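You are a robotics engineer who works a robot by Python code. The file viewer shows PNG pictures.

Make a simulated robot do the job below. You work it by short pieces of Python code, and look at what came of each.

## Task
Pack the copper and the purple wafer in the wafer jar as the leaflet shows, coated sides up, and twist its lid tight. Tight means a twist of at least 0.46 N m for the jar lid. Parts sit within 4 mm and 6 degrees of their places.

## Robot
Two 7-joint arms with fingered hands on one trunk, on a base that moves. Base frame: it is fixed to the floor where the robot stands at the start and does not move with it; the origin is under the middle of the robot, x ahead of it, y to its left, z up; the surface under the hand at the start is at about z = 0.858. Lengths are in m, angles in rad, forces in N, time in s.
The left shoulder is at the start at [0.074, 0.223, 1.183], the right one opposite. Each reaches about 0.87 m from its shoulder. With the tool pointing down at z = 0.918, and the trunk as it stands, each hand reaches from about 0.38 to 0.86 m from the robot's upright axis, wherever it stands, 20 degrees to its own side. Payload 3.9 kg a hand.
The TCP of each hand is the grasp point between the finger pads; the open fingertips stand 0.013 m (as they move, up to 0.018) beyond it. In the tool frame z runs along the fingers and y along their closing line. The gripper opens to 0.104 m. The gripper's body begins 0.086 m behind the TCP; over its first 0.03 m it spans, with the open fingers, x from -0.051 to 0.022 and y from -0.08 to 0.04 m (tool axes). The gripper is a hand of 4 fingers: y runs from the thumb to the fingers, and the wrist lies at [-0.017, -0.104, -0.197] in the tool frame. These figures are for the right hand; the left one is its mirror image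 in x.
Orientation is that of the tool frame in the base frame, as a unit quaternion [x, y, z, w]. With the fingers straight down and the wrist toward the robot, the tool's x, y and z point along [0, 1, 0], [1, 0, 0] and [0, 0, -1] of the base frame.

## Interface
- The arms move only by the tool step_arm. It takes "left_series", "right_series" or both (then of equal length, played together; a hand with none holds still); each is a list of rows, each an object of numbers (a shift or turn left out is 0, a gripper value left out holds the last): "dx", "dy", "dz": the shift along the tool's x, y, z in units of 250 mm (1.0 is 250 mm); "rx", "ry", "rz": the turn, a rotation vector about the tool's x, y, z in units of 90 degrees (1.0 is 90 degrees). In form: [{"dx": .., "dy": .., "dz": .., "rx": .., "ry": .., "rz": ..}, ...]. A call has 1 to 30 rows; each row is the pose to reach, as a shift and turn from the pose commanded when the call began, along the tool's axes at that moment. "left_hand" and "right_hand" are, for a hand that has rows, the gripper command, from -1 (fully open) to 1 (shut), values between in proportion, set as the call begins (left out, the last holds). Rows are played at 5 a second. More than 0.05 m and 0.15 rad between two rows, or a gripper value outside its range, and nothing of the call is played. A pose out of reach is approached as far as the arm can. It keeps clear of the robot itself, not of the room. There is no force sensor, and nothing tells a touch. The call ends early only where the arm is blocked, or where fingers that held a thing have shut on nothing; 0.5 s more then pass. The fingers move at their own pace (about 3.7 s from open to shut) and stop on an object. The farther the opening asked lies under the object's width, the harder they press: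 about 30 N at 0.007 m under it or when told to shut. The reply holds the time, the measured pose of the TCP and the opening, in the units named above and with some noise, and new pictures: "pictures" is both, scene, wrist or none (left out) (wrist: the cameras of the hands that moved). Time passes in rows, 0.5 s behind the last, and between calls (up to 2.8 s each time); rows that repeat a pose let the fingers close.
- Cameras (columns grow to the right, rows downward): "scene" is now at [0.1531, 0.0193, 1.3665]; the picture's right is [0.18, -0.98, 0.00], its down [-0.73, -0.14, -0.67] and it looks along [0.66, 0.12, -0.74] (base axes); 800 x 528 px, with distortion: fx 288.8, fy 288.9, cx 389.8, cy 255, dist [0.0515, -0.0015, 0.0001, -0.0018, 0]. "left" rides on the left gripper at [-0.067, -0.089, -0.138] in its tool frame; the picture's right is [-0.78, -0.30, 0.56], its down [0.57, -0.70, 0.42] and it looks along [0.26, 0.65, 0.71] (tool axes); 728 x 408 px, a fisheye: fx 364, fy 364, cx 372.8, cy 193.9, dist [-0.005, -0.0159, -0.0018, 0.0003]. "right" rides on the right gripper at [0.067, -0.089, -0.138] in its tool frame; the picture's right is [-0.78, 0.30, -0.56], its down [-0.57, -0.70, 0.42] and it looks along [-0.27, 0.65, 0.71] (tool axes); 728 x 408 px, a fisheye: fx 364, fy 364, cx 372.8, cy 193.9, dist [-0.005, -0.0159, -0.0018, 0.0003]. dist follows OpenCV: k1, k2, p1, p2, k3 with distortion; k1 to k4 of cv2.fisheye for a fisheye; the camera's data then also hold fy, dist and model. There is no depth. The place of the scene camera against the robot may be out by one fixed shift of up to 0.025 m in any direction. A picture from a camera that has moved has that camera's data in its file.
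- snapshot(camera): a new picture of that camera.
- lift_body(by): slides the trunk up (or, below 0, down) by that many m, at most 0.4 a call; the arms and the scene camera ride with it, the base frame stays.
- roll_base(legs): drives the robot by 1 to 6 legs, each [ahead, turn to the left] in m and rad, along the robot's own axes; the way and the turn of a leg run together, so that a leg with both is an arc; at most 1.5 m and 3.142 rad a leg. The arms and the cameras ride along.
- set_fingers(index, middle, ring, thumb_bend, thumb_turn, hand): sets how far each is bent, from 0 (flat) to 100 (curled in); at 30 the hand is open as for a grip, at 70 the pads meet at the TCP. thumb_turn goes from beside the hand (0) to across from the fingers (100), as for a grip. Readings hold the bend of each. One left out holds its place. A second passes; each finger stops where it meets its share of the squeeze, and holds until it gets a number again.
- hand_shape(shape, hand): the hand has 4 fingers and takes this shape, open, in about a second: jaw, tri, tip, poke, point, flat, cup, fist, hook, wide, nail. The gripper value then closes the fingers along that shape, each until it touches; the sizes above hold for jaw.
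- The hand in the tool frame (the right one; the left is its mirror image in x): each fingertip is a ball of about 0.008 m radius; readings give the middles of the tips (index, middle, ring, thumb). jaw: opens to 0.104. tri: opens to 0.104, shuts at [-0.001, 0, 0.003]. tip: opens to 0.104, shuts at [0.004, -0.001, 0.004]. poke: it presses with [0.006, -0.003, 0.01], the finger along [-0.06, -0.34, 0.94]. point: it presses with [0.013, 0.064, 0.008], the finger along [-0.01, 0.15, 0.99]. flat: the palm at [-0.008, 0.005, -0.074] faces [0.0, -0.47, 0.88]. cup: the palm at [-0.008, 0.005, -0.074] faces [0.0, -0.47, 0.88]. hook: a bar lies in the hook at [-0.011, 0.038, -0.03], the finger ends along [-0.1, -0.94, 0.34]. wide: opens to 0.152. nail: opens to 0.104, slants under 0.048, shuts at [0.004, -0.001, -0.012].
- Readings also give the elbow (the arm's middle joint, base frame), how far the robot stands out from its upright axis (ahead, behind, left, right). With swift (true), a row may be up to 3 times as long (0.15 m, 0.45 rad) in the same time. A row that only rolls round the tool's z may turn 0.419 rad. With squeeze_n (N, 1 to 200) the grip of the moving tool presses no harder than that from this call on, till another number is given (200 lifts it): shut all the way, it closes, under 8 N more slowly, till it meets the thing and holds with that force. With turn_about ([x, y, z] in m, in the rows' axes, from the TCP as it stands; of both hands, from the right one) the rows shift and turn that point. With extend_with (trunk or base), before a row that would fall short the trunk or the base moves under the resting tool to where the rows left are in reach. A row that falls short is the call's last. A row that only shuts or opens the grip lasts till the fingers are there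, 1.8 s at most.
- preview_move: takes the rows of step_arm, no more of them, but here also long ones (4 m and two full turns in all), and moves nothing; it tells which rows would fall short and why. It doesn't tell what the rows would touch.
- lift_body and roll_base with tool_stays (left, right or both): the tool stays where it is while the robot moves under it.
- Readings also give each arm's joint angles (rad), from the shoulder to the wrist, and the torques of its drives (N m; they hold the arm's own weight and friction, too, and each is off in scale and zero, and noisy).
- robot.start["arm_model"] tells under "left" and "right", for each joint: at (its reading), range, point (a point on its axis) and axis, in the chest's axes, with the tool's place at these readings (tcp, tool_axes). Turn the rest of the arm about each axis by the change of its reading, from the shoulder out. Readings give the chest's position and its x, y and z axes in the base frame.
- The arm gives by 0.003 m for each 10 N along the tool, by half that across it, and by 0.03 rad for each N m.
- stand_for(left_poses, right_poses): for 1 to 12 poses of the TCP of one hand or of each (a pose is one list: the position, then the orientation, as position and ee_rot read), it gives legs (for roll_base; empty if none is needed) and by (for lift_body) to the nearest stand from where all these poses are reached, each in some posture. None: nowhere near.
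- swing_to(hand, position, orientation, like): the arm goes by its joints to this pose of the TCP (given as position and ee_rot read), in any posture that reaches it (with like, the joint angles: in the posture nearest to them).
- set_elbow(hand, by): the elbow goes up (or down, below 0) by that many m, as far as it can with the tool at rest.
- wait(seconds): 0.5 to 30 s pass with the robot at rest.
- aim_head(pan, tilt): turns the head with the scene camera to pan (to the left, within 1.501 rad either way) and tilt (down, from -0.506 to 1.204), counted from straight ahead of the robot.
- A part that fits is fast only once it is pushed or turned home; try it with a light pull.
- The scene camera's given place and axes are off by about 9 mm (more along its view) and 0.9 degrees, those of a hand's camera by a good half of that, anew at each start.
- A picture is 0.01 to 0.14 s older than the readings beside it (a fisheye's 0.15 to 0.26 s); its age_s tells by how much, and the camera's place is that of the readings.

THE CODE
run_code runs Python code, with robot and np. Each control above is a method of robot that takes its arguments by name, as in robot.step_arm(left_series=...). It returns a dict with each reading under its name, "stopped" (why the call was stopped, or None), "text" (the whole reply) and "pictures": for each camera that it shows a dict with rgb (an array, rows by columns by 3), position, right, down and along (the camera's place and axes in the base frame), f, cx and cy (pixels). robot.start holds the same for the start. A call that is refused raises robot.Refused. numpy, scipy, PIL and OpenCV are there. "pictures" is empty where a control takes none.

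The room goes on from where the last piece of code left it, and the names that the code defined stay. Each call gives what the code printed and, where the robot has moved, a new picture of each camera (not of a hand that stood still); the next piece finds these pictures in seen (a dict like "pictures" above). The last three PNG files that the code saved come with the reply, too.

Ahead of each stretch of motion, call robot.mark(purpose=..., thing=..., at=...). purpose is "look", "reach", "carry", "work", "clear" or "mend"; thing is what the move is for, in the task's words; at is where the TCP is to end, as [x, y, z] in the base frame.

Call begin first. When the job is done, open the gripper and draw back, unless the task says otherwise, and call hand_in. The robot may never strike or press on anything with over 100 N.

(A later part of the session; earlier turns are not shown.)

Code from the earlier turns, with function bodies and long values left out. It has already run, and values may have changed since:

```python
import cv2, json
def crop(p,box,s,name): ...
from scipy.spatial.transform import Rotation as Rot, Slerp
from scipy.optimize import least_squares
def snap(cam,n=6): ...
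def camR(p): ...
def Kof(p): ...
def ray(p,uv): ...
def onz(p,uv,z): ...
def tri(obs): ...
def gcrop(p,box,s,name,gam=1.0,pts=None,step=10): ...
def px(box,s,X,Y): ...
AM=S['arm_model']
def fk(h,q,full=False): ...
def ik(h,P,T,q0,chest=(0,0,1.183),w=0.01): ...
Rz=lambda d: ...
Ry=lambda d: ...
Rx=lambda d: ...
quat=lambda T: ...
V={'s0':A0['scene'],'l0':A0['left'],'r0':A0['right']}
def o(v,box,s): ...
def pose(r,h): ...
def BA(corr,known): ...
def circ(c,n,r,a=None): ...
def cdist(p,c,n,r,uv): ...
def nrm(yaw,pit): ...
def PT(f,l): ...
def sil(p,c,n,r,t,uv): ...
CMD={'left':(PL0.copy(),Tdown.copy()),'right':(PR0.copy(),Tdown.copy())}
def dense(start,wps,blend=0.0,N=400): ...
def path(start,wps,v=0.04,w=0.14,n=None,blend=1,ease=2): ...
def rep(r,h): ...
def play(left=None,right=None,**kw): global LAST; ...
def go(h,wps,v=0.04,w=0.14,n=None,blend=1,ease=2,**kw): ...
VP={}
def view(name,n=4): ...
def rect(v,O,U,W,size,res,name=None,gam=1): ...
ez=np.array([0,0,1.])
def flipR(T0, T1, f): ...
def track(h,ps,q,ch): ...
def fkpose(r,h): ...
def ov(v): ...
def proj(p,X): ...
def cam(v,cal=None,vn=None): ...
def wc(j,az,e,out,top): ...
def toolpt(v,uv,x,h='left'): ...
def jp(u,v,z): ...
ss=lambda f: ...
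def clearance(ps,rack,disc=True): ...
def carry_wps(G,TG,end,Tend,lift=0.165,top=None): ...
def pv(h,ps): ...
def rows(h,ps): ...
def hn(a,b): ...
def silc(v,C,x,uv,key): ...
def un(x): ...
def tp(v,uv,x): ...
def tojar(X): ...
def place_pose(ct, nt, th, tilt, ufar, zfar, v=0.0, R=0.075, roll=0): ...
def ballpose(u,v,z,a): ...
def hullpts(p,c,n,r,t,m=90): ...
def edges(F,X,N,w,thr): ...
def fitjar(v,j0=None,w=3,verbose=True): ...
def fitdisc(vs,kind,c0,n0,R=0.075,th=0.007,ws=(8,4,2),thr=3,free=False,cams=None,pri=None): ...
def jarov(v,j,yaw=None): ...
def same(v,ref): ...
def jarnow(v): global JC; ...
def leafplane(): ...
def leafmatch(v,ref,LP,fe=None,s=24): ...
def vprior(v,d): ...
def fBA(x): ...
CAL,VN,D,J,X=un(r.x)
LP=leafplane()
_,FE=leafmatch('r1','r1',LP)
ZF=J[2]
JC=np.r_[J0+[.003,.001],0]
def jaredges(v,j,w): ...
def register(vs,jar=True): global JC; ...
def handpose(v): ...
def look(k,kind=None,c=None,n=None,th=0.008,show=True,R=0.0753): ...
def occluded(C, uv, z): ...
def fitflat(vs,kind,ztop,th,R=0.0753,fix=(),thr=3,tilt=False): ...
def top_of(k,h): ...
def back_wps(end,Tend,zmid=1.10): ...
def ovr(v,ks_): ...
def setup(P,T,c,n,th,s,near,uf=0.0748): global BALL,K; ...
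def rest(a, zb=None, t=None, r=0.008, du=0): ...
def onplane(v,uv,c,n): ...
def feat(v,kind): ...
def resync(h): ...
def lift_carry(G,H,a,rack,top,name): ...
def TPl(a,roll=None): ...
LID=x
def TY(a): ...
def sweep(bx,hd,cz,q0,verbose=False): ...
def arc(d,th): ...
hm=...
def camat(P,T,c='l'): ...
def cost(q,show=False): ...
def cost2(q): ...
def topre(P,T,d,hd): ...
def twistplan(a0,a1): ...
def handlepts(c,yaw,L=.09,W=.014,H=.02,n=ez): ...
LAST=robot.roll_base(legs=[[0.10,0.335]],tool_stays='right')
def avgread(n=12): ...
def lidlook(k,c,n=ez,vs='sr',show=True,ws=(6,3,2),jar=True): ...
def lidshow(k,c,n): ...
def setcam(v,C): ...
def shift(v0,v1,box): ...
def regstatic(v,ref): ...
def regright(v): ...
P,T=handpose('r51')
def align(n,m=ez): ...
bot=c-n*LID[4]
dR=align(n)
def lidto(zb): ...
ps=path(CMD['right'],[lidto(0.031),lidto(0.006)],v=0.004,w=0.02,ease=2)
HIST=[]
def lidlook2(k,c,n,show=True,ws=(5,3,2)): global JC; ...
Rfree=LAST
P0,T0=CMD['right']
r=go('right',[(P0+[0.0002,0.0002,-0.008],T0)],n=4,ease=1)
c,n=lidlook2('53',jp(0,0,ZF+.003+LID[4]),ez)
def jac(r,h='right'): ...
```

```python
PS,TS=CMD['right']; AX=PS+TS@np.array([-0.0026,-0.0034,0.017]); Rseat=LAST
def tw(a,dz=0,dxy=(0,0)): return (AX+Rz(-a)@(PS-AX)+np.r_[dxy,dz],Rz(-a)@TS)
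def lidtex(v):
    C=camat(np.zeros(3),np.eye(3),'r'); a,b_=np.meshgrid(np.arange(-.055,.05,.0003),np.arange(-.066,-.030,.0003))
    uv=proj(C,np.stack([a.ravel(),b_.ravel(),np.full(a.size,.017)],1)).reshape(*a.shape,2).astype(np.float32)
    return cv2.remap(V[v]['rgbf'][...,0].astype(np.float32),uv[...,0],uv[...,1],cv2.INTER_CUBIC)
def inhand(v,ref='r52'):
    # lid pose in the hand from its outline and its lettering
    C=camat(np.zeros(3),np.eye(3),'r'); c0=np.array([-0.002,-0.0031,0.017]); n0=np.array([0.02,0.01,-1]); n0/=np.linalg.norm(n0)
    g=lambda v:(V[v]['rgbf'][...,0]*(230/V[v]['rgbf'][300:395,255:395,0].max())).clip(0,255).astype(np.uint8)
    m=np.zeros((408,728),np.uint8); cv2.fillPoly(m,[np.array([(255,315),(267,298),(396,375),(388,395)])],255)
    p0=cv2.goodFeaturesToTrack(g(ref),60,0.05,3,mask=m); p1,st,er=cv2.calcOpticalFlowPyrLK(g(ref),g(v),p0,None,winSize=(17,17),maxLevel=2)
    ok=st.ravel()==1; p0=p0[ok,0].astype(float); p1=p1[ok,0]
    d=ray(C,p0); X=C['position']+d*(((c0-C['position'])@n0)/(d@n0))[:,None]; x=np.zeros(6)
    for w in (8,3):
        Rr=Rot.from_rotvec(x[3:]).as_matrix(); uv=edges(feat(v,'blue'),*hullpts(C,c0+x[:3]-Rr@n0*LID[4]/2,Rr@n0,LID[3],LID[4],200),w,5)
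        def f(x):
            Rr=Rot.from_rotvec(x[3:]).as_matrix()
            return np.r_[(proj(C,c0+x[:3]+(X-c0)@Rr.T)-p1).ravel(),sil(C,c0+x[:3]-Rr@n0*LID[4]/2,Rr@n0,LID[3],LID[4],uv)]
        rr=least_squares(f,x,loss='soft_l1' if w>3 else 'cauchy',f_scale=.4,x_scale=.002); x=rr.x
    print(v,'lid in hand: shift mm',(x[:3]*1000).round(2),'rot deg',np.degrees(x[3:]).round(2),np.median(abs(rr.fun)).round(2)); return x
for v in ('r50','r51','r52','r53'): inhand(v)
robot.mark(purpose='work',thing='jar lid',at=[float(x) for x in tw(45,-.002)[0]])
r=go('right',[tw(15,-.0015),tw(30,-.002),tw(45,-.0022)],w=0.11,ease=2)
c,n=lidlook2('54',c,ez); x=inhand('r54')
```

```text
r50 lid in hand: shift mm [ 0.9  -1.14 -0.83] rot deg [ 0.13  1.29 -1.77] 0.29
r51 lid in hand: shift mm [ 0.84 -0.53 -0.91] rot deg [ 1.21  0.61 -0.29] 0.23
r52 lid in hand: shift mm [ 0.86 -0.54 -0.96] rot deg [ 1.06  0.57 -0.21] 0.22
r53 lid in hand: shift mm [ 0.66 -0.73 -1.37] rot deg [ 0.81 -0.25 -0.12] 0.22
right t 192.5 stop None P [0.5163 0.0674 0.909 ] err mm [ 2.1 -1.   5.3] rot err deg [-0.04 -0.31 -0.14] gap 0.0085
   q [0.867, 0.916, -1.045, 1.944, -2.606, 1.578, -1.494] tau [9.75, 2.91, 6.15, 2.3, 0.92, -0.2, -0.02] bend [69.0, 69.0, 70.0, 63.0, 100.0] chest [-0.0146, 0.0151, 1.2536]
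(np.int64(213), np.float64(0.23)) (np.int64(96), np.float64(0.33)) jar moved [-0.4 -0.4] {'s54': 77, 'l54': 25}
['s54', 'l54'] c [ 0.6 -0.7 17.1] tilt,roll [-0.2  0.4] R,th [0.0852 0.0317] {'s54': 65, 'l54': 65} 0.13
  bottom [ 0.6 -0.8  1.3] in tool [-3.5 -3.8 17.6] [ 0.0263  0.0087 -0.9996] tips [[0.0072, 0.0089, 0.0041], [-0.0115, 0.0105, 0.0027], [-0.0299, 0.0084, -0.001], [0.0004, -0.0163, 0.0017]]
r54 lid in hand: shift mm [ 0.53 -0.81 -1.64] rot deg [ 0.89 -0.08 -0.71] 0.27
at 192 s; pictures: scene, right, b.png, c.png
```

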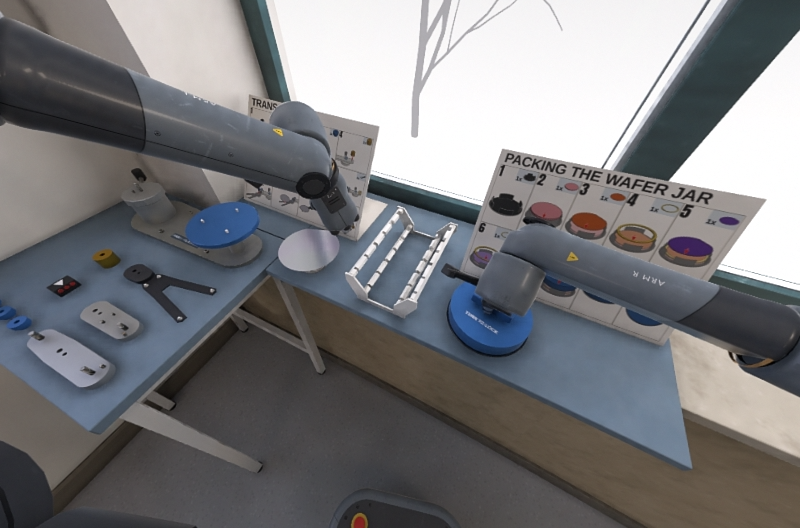

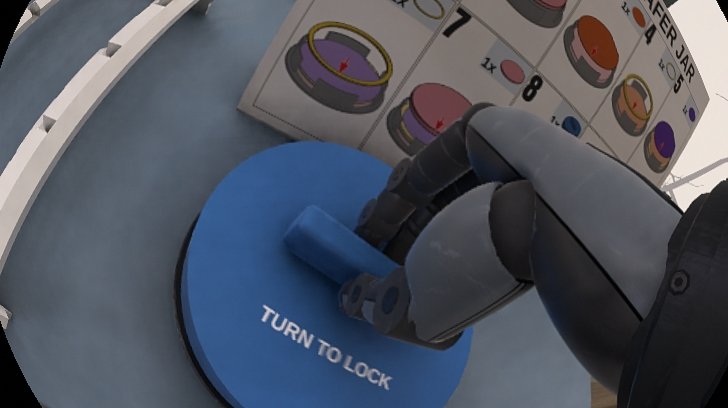

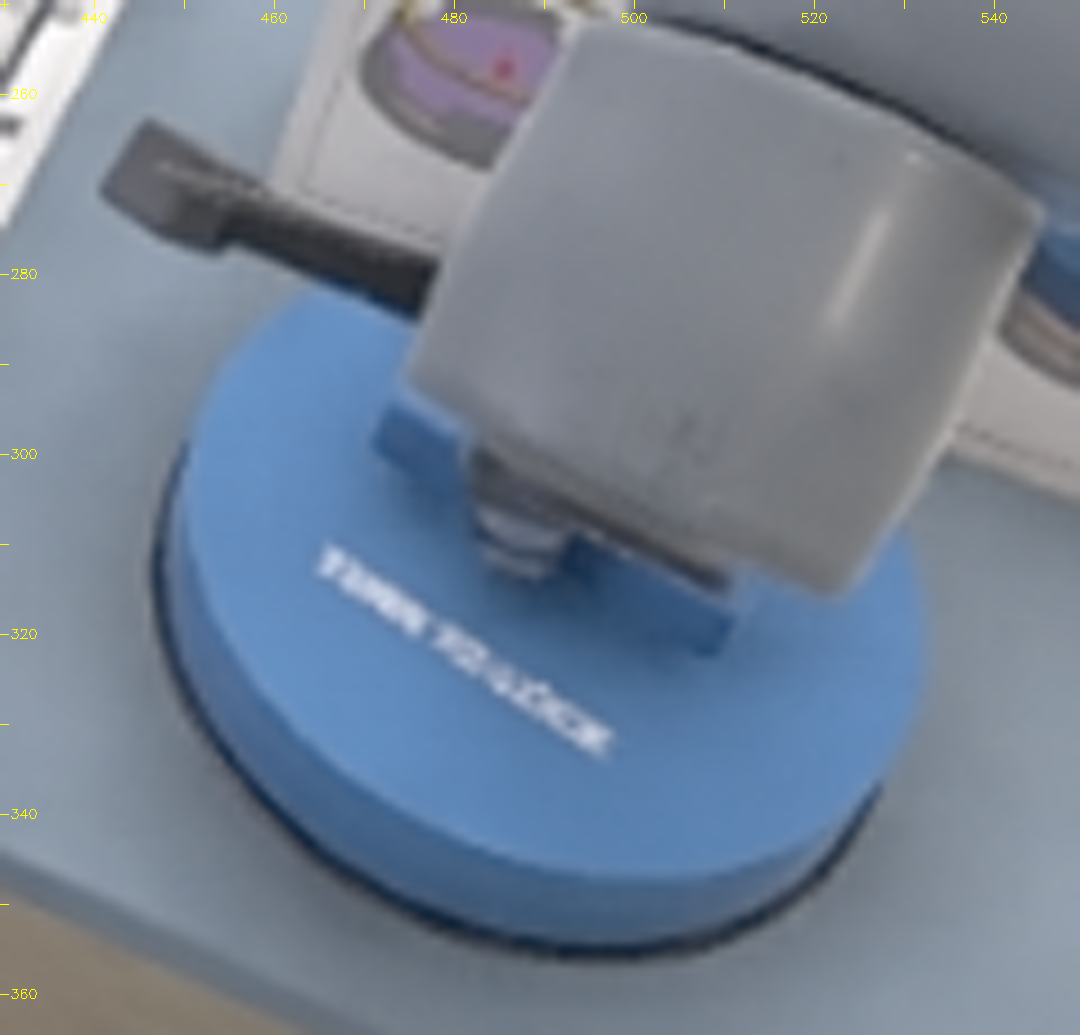

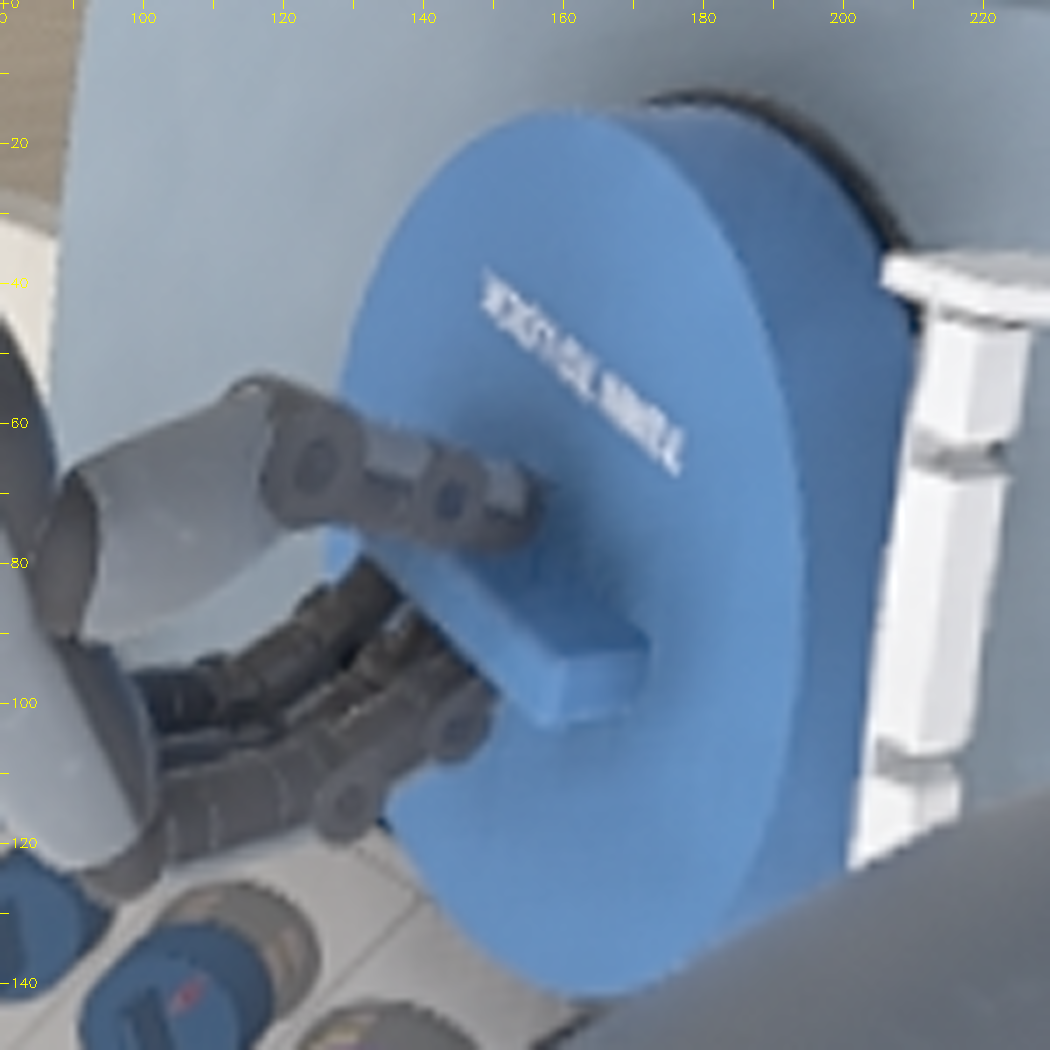

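```python
pv('right',[tw(a,-.0022-(a-45)*1e-5) for a in range(55,350,10)])
robot.mark(purpose='work',thing='jar lid',at=[float(x) for x in tw(125,-.0035)[0]])
r=go('right',[tw(a,-.0022-(a-45)*1.6e-5) for a in range(65,126,20)],w=0.12,ease=2)
c,n=lidlook2('55',c,ez); x=inhand('r55')
```

```text
every row is in reach
right t 195.7 stop None P [0.5134 0.0626 0.9082] err mm [ 0.5 -0.8  5.7] rot err deg [ 0.25 -0.03  0.58] gap 0.0087
   q [1.351, 0.621, -1.536, 1.304, -1.792, 1.854, -0.284] tau [13.04, 3.92, 6.32, 0.02, 0.13, -0.46, 0.26] bend [70.0, 69.0, 67.0, 63.0, 100.0] chest [-0.0142, 0.0155, 1.2527]
(np.int64(135), np.float64(0.34)) (np.int64(85), np.float64(0.27)) jar moved [-3.4  0.9] {'s55': 83, 'l55': 35}
['s55', 'l55'] c [-2.3  0.7 16.6] tilt,roll [-0.1  0.2] R,th [0.0852 0.0317] {'s55': 69, 'l55': 64} 0.11
  bottom [-2.2  0.6  0.8] in tool [-4.4 -3.6 17.3] [ 0.0173  0.0005 -0.9998] tips [[0.007, 0.0069, 0.003], [-0.0115, 0.0105, 0.0027], [-0.0305, 0.0119, 0.0001], [-0.0008, -0.0172, 0.0023]]
r55 lid in hand: shift mm [ 0.04 -1.46 -2.17] rot deg [ 0.78  0.4  -7.87] 0.37
at 196 s; pictures: scene, right, b.png, c.png
```

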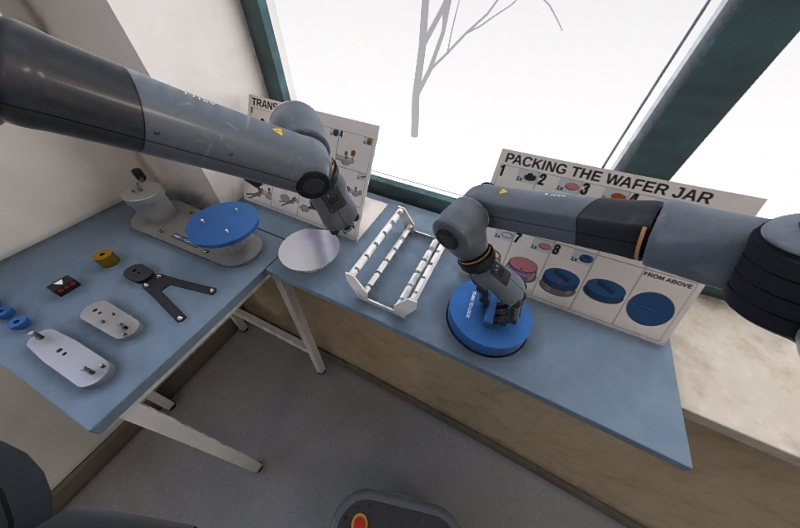

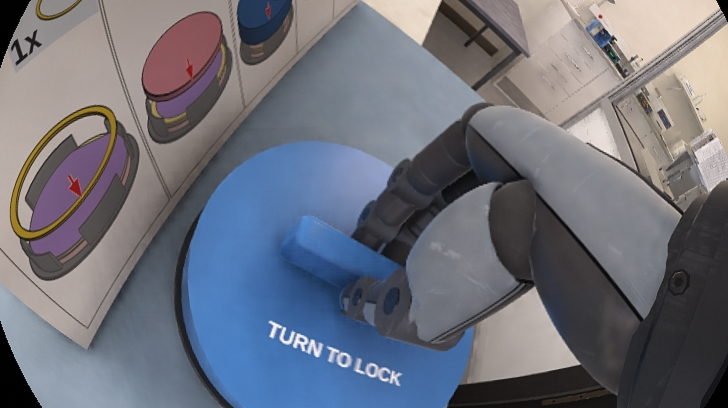

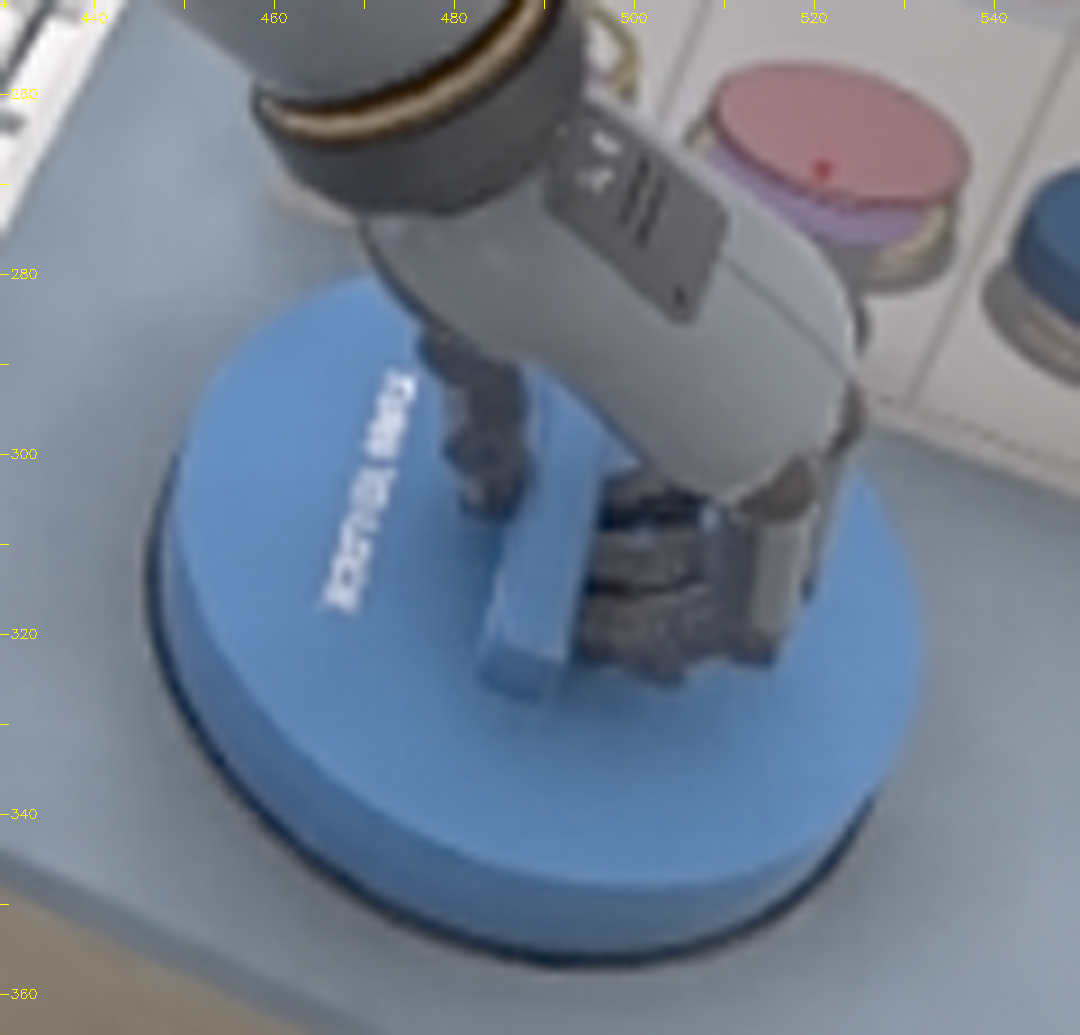

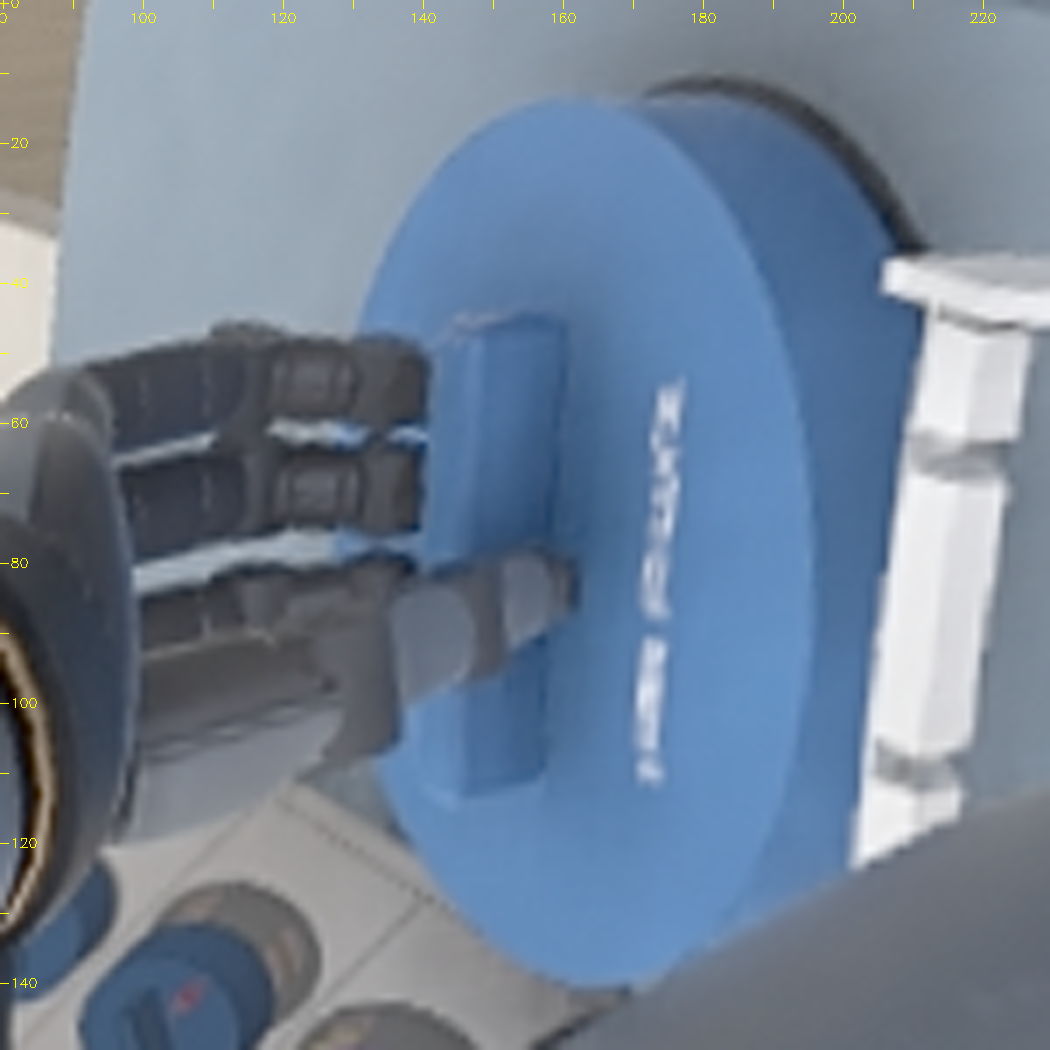

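```python
def gravreg(h,q):
    m=AM[h]; R=np.eye(3); t=np.zeros(3); ax=[]; Rs=[]
    for i in range(7):
        a=np.array(m['axis'][i]); a=a/np.linalg.norm(a); ax.append(R@a)
        R=R@Rot.from_rotvec(a*(q[i]-m['at'][i])).as_matrix(); Rs.append(R)
    # link frames at q=0 so that left and right mirror
    R=np.eye(3); R0=[]
    for i in range(7):
        a=np.array(m['axis'][i]); a=a/np.linalg.norm(a); R=R@Rot.from_rotvec(a*(0-m['at'][i])).as_matrix(); R0.append(R)
    S=np.diag([1,-1,1]) if h=='left' else np.eye(3); Y=np.zeros((7,21))
    for i in range(7):
        for k in range(i,7): Y[i,3*k:3*k+3]=np.cross(ez,ax[i])@Rs[k]@R0[k].T@S
    return Y
data=[]; seenid=set()
for k,vp in list(VP.items())+[('s0',dict(r=robot.start))]:
    r_=vp['r']
    if id(r_) in seenid or 'left_joint angles' not in r_: continue
    seenid.add(id(r_))
    data.append(('left',np.array(r_['left_joint angles']),np.array(r_['left_joint torques'])))
    if r_['clock']<182: data.append(('right',np.array(r_['right_joint angles']),np.array(r_['right_joint torques'])))
print(len(data))
Ys=np.array([gravreg(h,q) for h,q,t in data]); Ts=np.array([t for h,q,t in data]); isR=np.array([h=='right' for h,q,t in data])
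Qs=np.array([q for h,q,t in data]); wt=1/np.sqrt(np.array([(np.linalg.norm(Qs-q,axis=1)<.15).sum() for q in Qs]))**.7
sg=np.array([.7,.7,.5,.5,.08,.08,.05])
def f(x): return np.r_[(((Ys@x[:21])*(1+np.where(isR[:,None],x[35:42],x[42:49]))+np.where(isR[:,None],x[21:28],x[28:35])-Ts)/sg*wt[:,None]).ravel(),x[:21]/10,x[21:28]/sg,x[28:35]/sg,x[35:]/.05]
GM=least_squares(f,np.zeros(49),loss='soft_l1').x
res=(Ys@GM[:21])*(1+np.where(isR[:,None],GM[35:42],GM[42:49]))+np.where(isR[:,None],GM[21:28],GM[28:35])-Ts
print('res left',res[~isR].std(0).round(2),'right',res[isR].std(0).round(2),'zero',GM[21:28].round(2))
def wrench(r):
    d=np.array(r['right_joint torques'])-(gravreg('right',r['right_joint angles'])@GM[:21])*(1+GM[35:42])-GM[21:28]
    A=np.r_[jac(r)/sg[:,None],np.diag([1/10,1/10,1/50,1/.25,1/.25,1/3])]; w=np.linalg.lstsq(A,np.r_[d/sg,np.zeros(6)],rcond=None)[0]
    print('t',r['clock'],'dtau',d.round(2),'F',w[:3].round(1),'M',w[3:].round(2),'sd Mz',np.sqrt(np.linalg.inv(A.T@A)[5,5]).round(2)); return w
for k in range(49,56): wrench(VP['r%d'%k]['r'])
```

```text
108
res left [0.33 0.31 0.21 0.26 0.11 0.08 0.03] right [0.28 0.28 0.23 0.25 0.05 0.05 0.05] zero [-0.55  0.23  0.28  0.41 -0.01 -0.14 -0.05]
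t 181.1 dtau [-0.54  0.91  0.01  0.01  0.01  0.03 -0.02] F [-0.7 -1.   0.9] M [ 0.13 -0.01  0.08] sd Mz 0.13
t 183.0 dtau [-0.47 -0.44 -0.37  0.07 -0.11 -0.03  0.11] F [ 1.1  0.8 -2.8] M [-0.02 -0.13 -0.13] sd Mz 0.13
t 186.8 dtau [-0.24  0.52  0.3   0.35 -0.11 -0.21  0.04] F [ 0.3  0.3 -0. ] M [ 0.13 -0.09  0.  ] sd Mz 0.13
t 188.9 dtau [-0.05 -0.07  0.39  0.2  -0.07 -0.12  0.05] F [0.2 0.5 0.1] M [ 0.02 -0.07 -0.05] sd Mz 0.13
t 190.1 dtau [-1.84 -0.98 -2.51 -0.89 -0.18  0.2  -0.01] F [ 1.3  2.3 -7.5] M [-0.05 -0.02 -0.04] sd Mz 0.13
t 192.5 dtau [-3.42 -1.79 -3.57 -0.87  0.92 -0.06 -0.01] F [-1.3  1.7 -9. ] M [-0.1   0.04 -0.16] sd Mz 0.14
t 195.7 dtau [-3.65 -0.94 -2.65 -0.37 -0.38 -1.03  0.27] F [  1.    0.4 -10.4] M [-0.09 -0.18 -0.3 ] sd Mz 0.12
at 196 s; pictures: none, as the robot has not moved
```

```python
JC=JC+[-0.0027,0.0007,0]
z0=-.0022-80*1.6e-5
robot.mark(purpose='work',thing='jar lid',at=[float(x) for x in tw(132,z0-.008)[0]])
ps=[tw(125,z0-d) for d in (.002,.005,.0075)]+[tw(125+a,z0-.008) for a in (0.7,2.2,4,5.8,7)]
r=play(right=ps); wrench(r)
c,n=lidlook2('56',c,ez); x=inhand('r56')
```

```text
right t 197.5 stop None P [0.5146 0.0631 0.9072] err mm [ 2.1 -0.1 12.7] rot err deg [0.32 0.03 0.35] gap 0.0088
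   q [1.363, 0.599, -1.569, 1.229, -1.705, 1.841, -0.216] tau [4.76, 0.88, 2.83, 1.11, 1.01, -1.78, 0.05] bend [71.0, 68.0, 64.0, 62.0, 100.0] chest [-0.0145, 0.0147, 1.2559]
t 197.5 dtau [-12.19  -4.08  -5.9    0.95   0.46  -2.37   0.06] F [ -3.6   0.7 -26.4] M [-0.07 -0.1  -0.51] sd Mz 0.12
(np.int64(119), np.float64(0.39)) (np.int64(81), np.float64(0.37)) jar moved [-0.8  0.1] {'s56': 83, 'l56': 33}
['s56', 'l56'] c [ 0.4 -0.3 16.3] tilt,roll [-0.3  0.3] R,th [0.0852 0.0317] {'s56': 71, 'l56': 61} 0.11
  bottom [ 0.5 -0.3  0.5] in tool [-5.9 -2.3 16.6] [ 0.0131 -0.0008 -0.9999] tips [[0.0075, 0.0065, 0.0025], [-0.0111, 0.0112, 0.0039], [-0.0315, 0.0168, 0.0016], [-0.0043, -0.017, 0.002]]
r56 lid in hand: shift mm [-1.43 -1.37 -3.13] rot deg [  1.     0.71 -13.59] 0.42
at 197 s; pictures: scene, right, b.png, c.png
```

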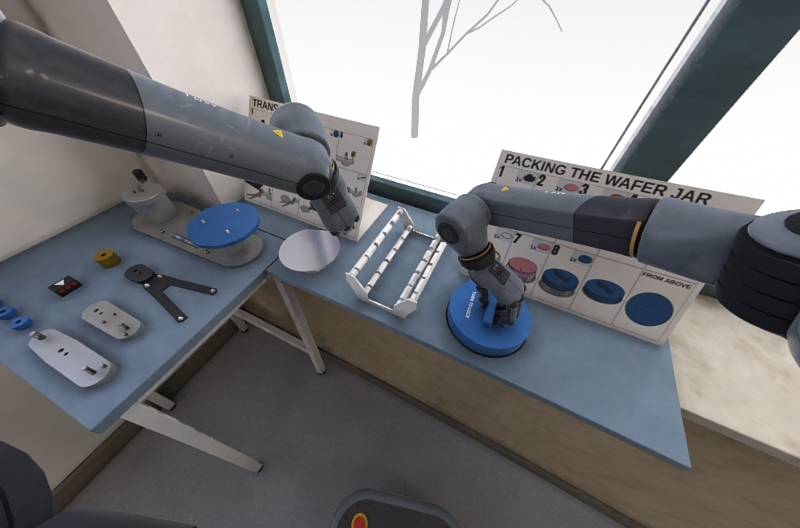

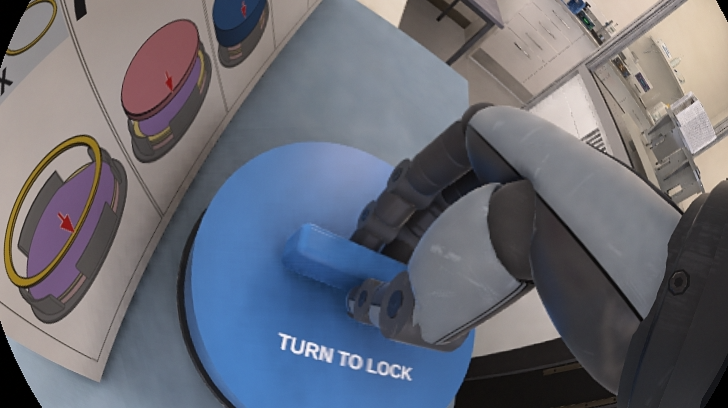

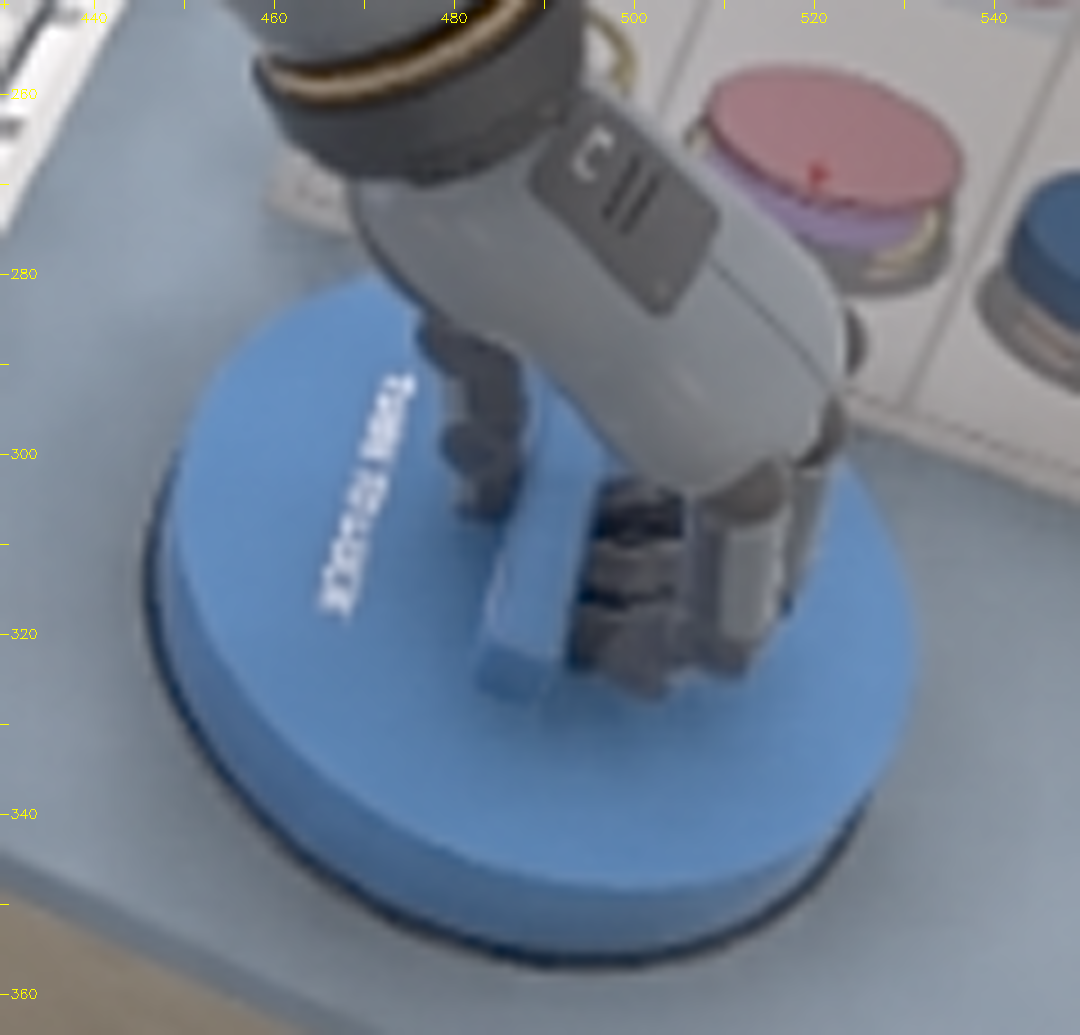

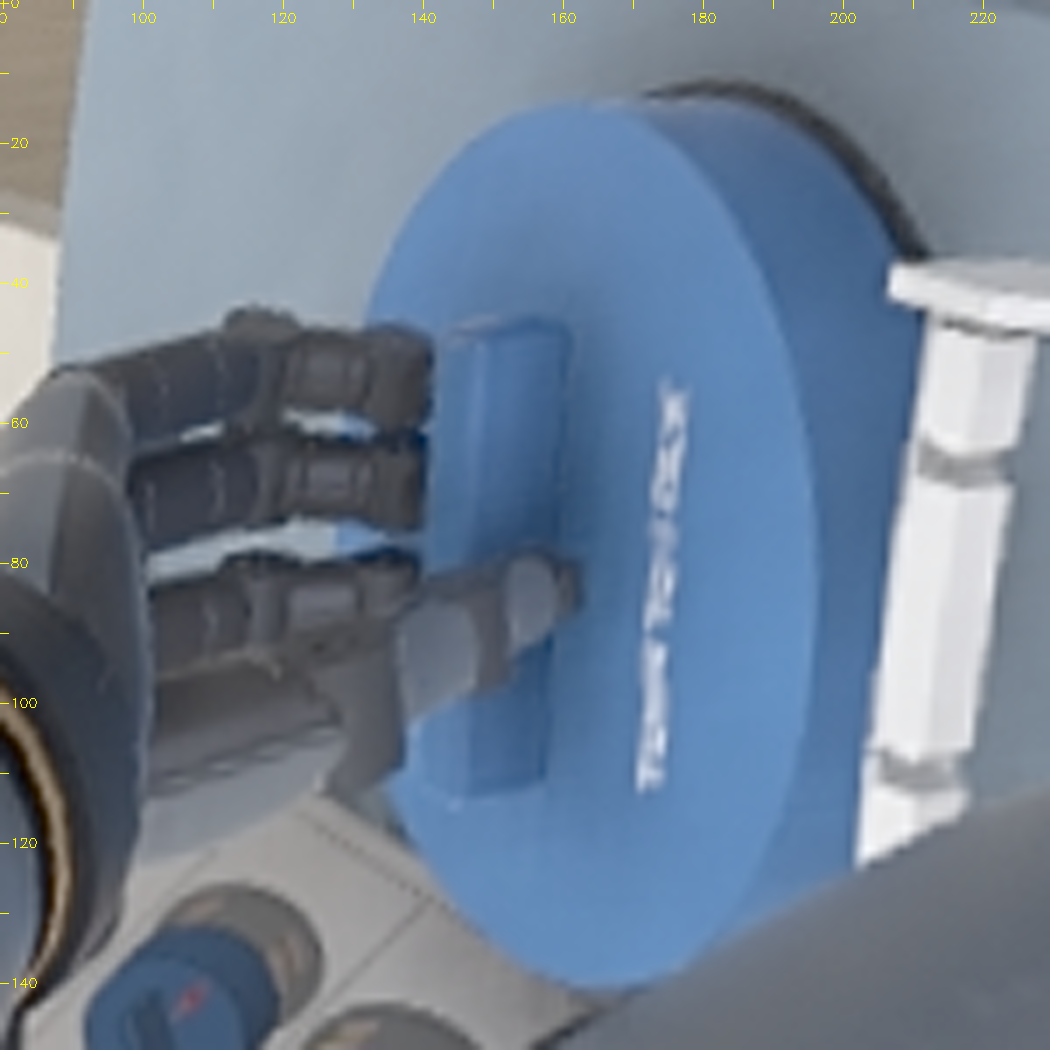

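```python
robot.mark(purpose='work',thing='jar lid',at=[float(x) for x in tw(123,z0)[0]])
r=go('right',[tw(123,z0-.0005)],n=4,ease=1); wrench(r); print(r['right_fingertips'])
LAST=r=robot.set_fingers(hand='right',thumb_bend=50,thumb_turn=78); rep(r,'right'); wrench(r)
c,n=lidlook2('57',c,ez); x=inhand('r57')
```

```text
right t 198.5 stop None P [0.5131 0.0647 0.9087] err mm [0.1 1.2 6.7] rot err deg [ 0.47 -0.25 -0.05] gap 0.0087
   q [1.388, 0.623, -1.595, 1.311, -1.758, 1.812, -0.293] tau [11.04, 4.22, 4.82, 0.62, 0.26, -0.34, -0.09] bend [70.0, 68.0, 67.0, 62.0, 100.0] chest [-0.0139, 0.0162, 1.2539]
t 198.5 dtau [-5.67 -0.72 -4.05  0.53 -0.23 -0.91 -0.08] F [ -0.5  -1.9 -13.2] M [ 0.01 -0.13  0.03] sd Mz 0.12
[[0.0068, 0.0079, 0.0032], [-0.0104, 0.0098, 0.0044], [-0.0299, 0.0114, -0.001], [-0.0029, -0.0172, 0.0024]]
right t 199.7 stop None P [0.5124 0.0606 0.9069] err mm [-0.6 -2.9  4.9] rot err deg [-0.1  -0.14 -0.05] gap 0.037
   q [1.384, 0.62, -1.599, 1.309, -1.759, 1.813, -0.29] tau [13.78, 3.16, 7.48, 0.06, 0.37, -0.63, -0.02] bend [70.0, 70.0, 67.0, 56.0, 77.0] chest [-0.0145, 0.0149, 1.2545]
t 199.7 dtau [-2.91 -1.76 -1.36 -0.05 -0.12 -1.2  -0.01] F [ 0.7  2.1 -8.6] M [-0.06 -0.06 -0.06] sd Mz 0.12
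(np.int64(110), np.float64(0.26)) (np.int64(84), np.float64(0.23)) jar moved [0.  2.4] {'s57': 80, 'l57': 35}
['s57', 'l57'] c [ 1.3  2.2 16.4] tilt,roll [-0.2  0.2] R,th [0.0852 0.0317] {'s57': 68, 'l57': 62} 0.12
  bottom [1.4 2.1 0.5] in tool [-2.4 -8.1 16.2] [ 0.0175  0.0072 -0.9998] tips [[0.0068, 0.0079, 0.0032], [-0.0115, 0.0092, 0.0033], [-0.0299, 0.0114, -0.001], [0.0312, -0.0384, 0.0005]]
r57 lid in hand: shift mm [-2.03 -1.96 -6.22] rot deg [5.79 2.84 2.7 ] 1.42
at 200 s; pictures: scene, right, b.png, c.png
```

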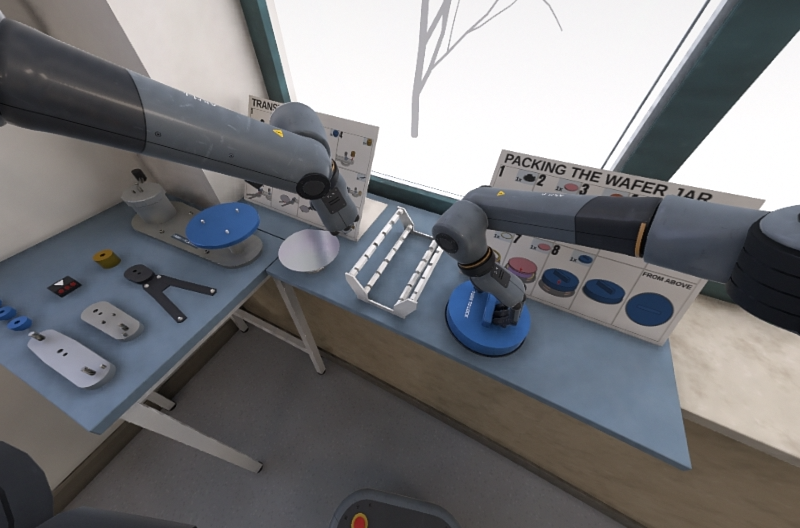

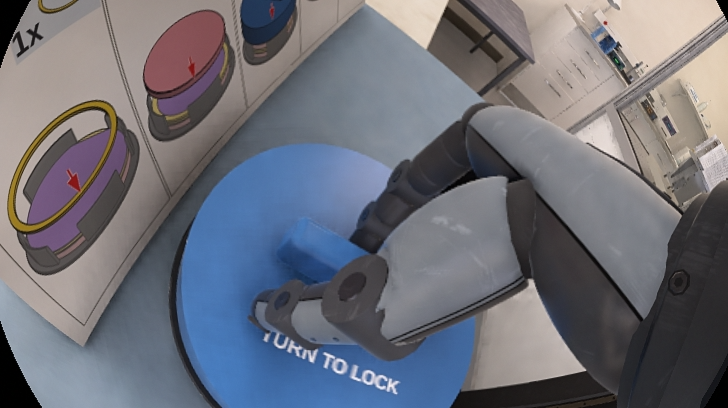

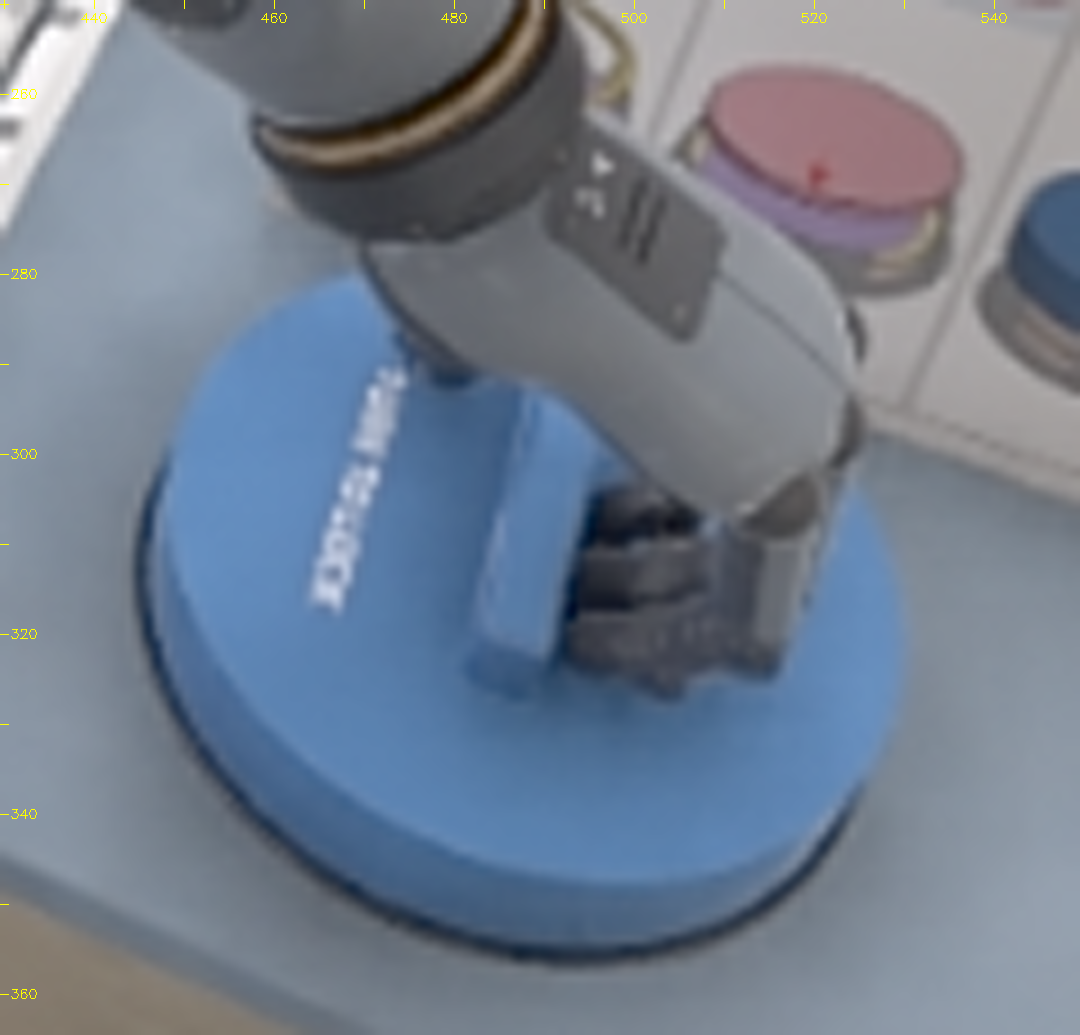

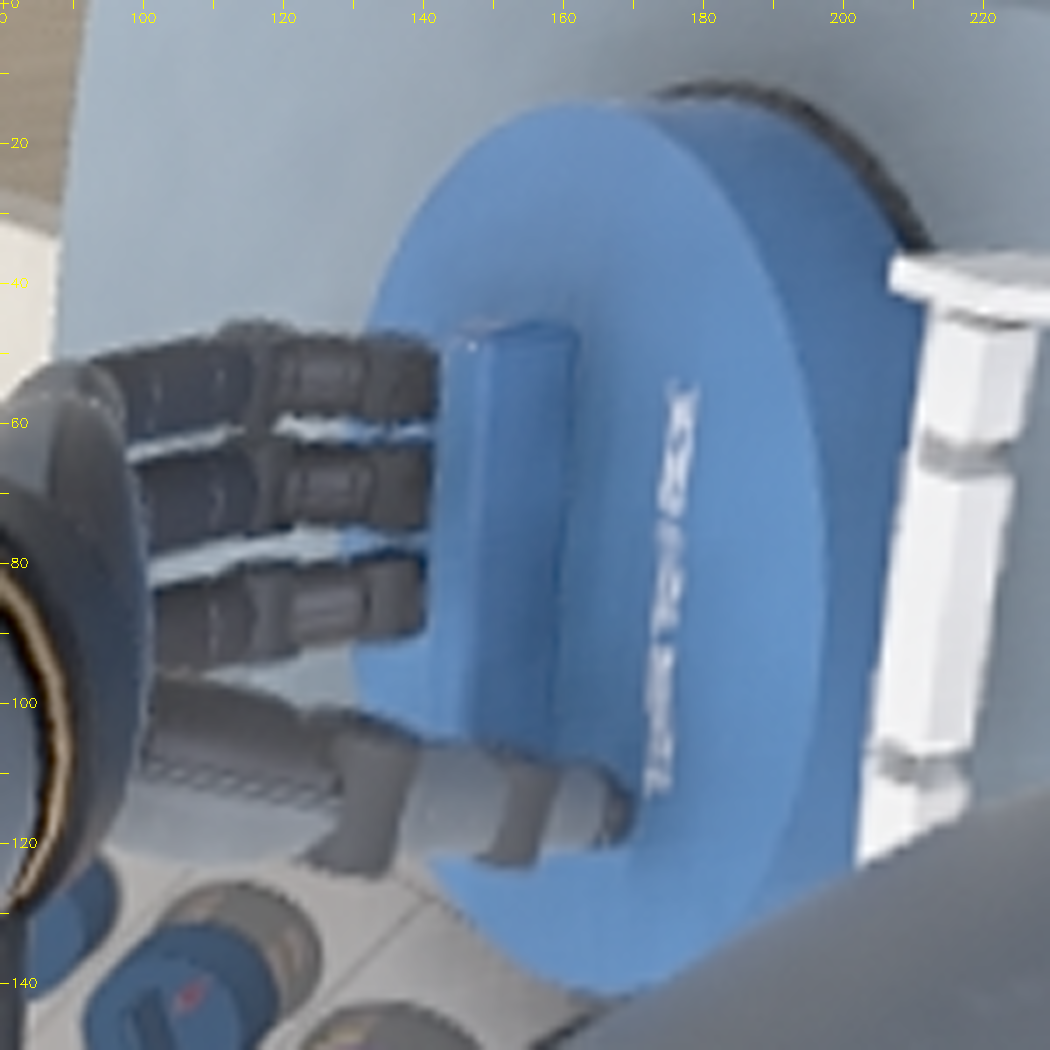

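```python
def lidyaw(k):
    c=[h[1] for h in HIST if h[0]==k][0]; out=[]
    for v in ('s'+k,'l'+k):
        im=rect(v,c-[.08,.08,0],[1,0,0],[0,1,0],(320,320),.0005).astype(float)
        a,b_=np.meshgrid(np.arange(320)*.0005-.08,np.arange(320)*.0005-.08); T=[h[4][1] for h in HIST if h[0]==k][0]
        y0=np.degrees(np.arctan2(T[1,1],T[0,1]))+6
        for it in range(3):
            d=Rz(y0)[:2,0]; u=a*d[0]+b_*d[1]; w_=-a*d[1]+b_*d[0]; m=(abs(u+.047)<.012)&(abs(w_)<.052)
            R_=im[...,0]; W=np.maximum(0,R_-np.median(R_[m])-25)*m; p=np.stack([a,b_],-1).reshape(-1,2); W=W.ravel()
            mu=W@p/W.sum(); e=np.linalg.eigh(((p-mu).T*W)@(p-mu))[1][:,0]; e*=np.sign(e@d); y0=np.degrees(np.arctan2(e[1],e[0]))
        out.append(round(y0,1))
    print(k,'lid yaw',out); return out
for k in ('53','54','55','56','57'): lidyaw(k)
robot.mark(purpose='work',thing='jar lid',at=[float(x) for x in tw(133,z0-.0095)[0]])
LAST=r=robot.set_fingers(hand='right',thumb_bend=62,thumb_turn=81); rep(r,'right'); wrench(r); print(r['right_fingertips'])
ps=[tw(123+a,z0-d) for a,d in ((0,.003),(0.3,.006),(1,.0085),(2.5,.0095),(4.5,.0095),(6.5,.0095),(8.5,.0095),(10,.0095))]
r=play(right=ps); wrench(r)
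c,n=lidlook2('58',c,ez); lidyaw('58')
```

```text
53 lid yaw [np.float64(31.8), np.float64(31.0)]
54 lid yaw [np.float64(-12.5), np.float64(-11.5)]
55 lid yaw [np.float64(-84.4), np.float64(-84.3)]
56 lid yaw [np.float64(-84.8), np.float64(-84.4)]
57 lid yaw [np.float64(-84.2), np.float64(-84.7)]
right t 200.7 stop None P [0.5128 0.0647 0.9061] err mm [-0.2  1.2  4.1] rot err deg [-0.11  0.09  0.29] gap 0.0184
   q [1.386, 0.613, -1.599, 1.299, -1.758, 1.815, -0.3] tau [12.52, 3.76, 5.67, 0.01, 0.55, -0.01, -0.09] bend [70.0, 68.0, 67.0, 61.0, 84.0] chest [-0.0143, 0.0165, 1.2555]
t 200.7 dtau [-4.21 -1.17 -3.15 -0.08  0.07 -0.58 -0.08] F [-0.8 -1.3 -9.8] M [-0.06  0.03 -0.07] sd Mz 0.12
[[0.0085, 0.0093, 0.0037], [-0.0118, 0.0112, 0.0035], [-0.0299, 0.0114, -0.001], [0.0228, -0.0209, 0.0017]]
right t 203.0 stop None P [0.512  0.0636 0.906 ] err mm [-0.4  0.4 13. ] rot err deg [ 0.4  -0.67  0.55] gap 0.021
   q [1.361, 0.595, -1.571, 1.229, -1.705, 1.838, -0.192] tau [6.42, 3.33, 3.24, -0.25, 0.06, -1.98, 0.1] bend [70.0, 68.0, 65.0, 62.0, 83.0] chest [-0.0153, 0.0157, 1.2564]
t 203.0 dtau [-10.51  -1.61  -5.48  -0.42  -0.49  -2.57   0.11] F [  1.3   0.1 -25.1] M [ 0.04 -0.   -0.44] sd Mz 0.12
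(np.int64(122), np.float64(0.44)) (np.int64(76), np.float64(0.33)) jar moved [0.1 2.2] {'s58': 78, 'l58': 32}
['s58', 'l58'] c [ 2.1  2.  15.1] tilt,roll [-0.4  0.2] R,th [0.0852 0.0317] {'s58': 69, 'l58': 59} 0.11
  bottom [ 2.2  1.9 -0.8] in tool [-2.2 -4.5 16.7] [ 0.0229 -0.0023 -0.9997] tips [[0.0074, 0.0077, 0.0032], [-0.0109, 0.0103, 0.0033], [-0.0311, 0.0136, 0.001], [0.0236, -0.0242, 0.0016]]
58 lid yaw [np.float64(-87.7), np.float64(-88.5)]
at 203 s; pictures: scene, right, b.png, c.png
```

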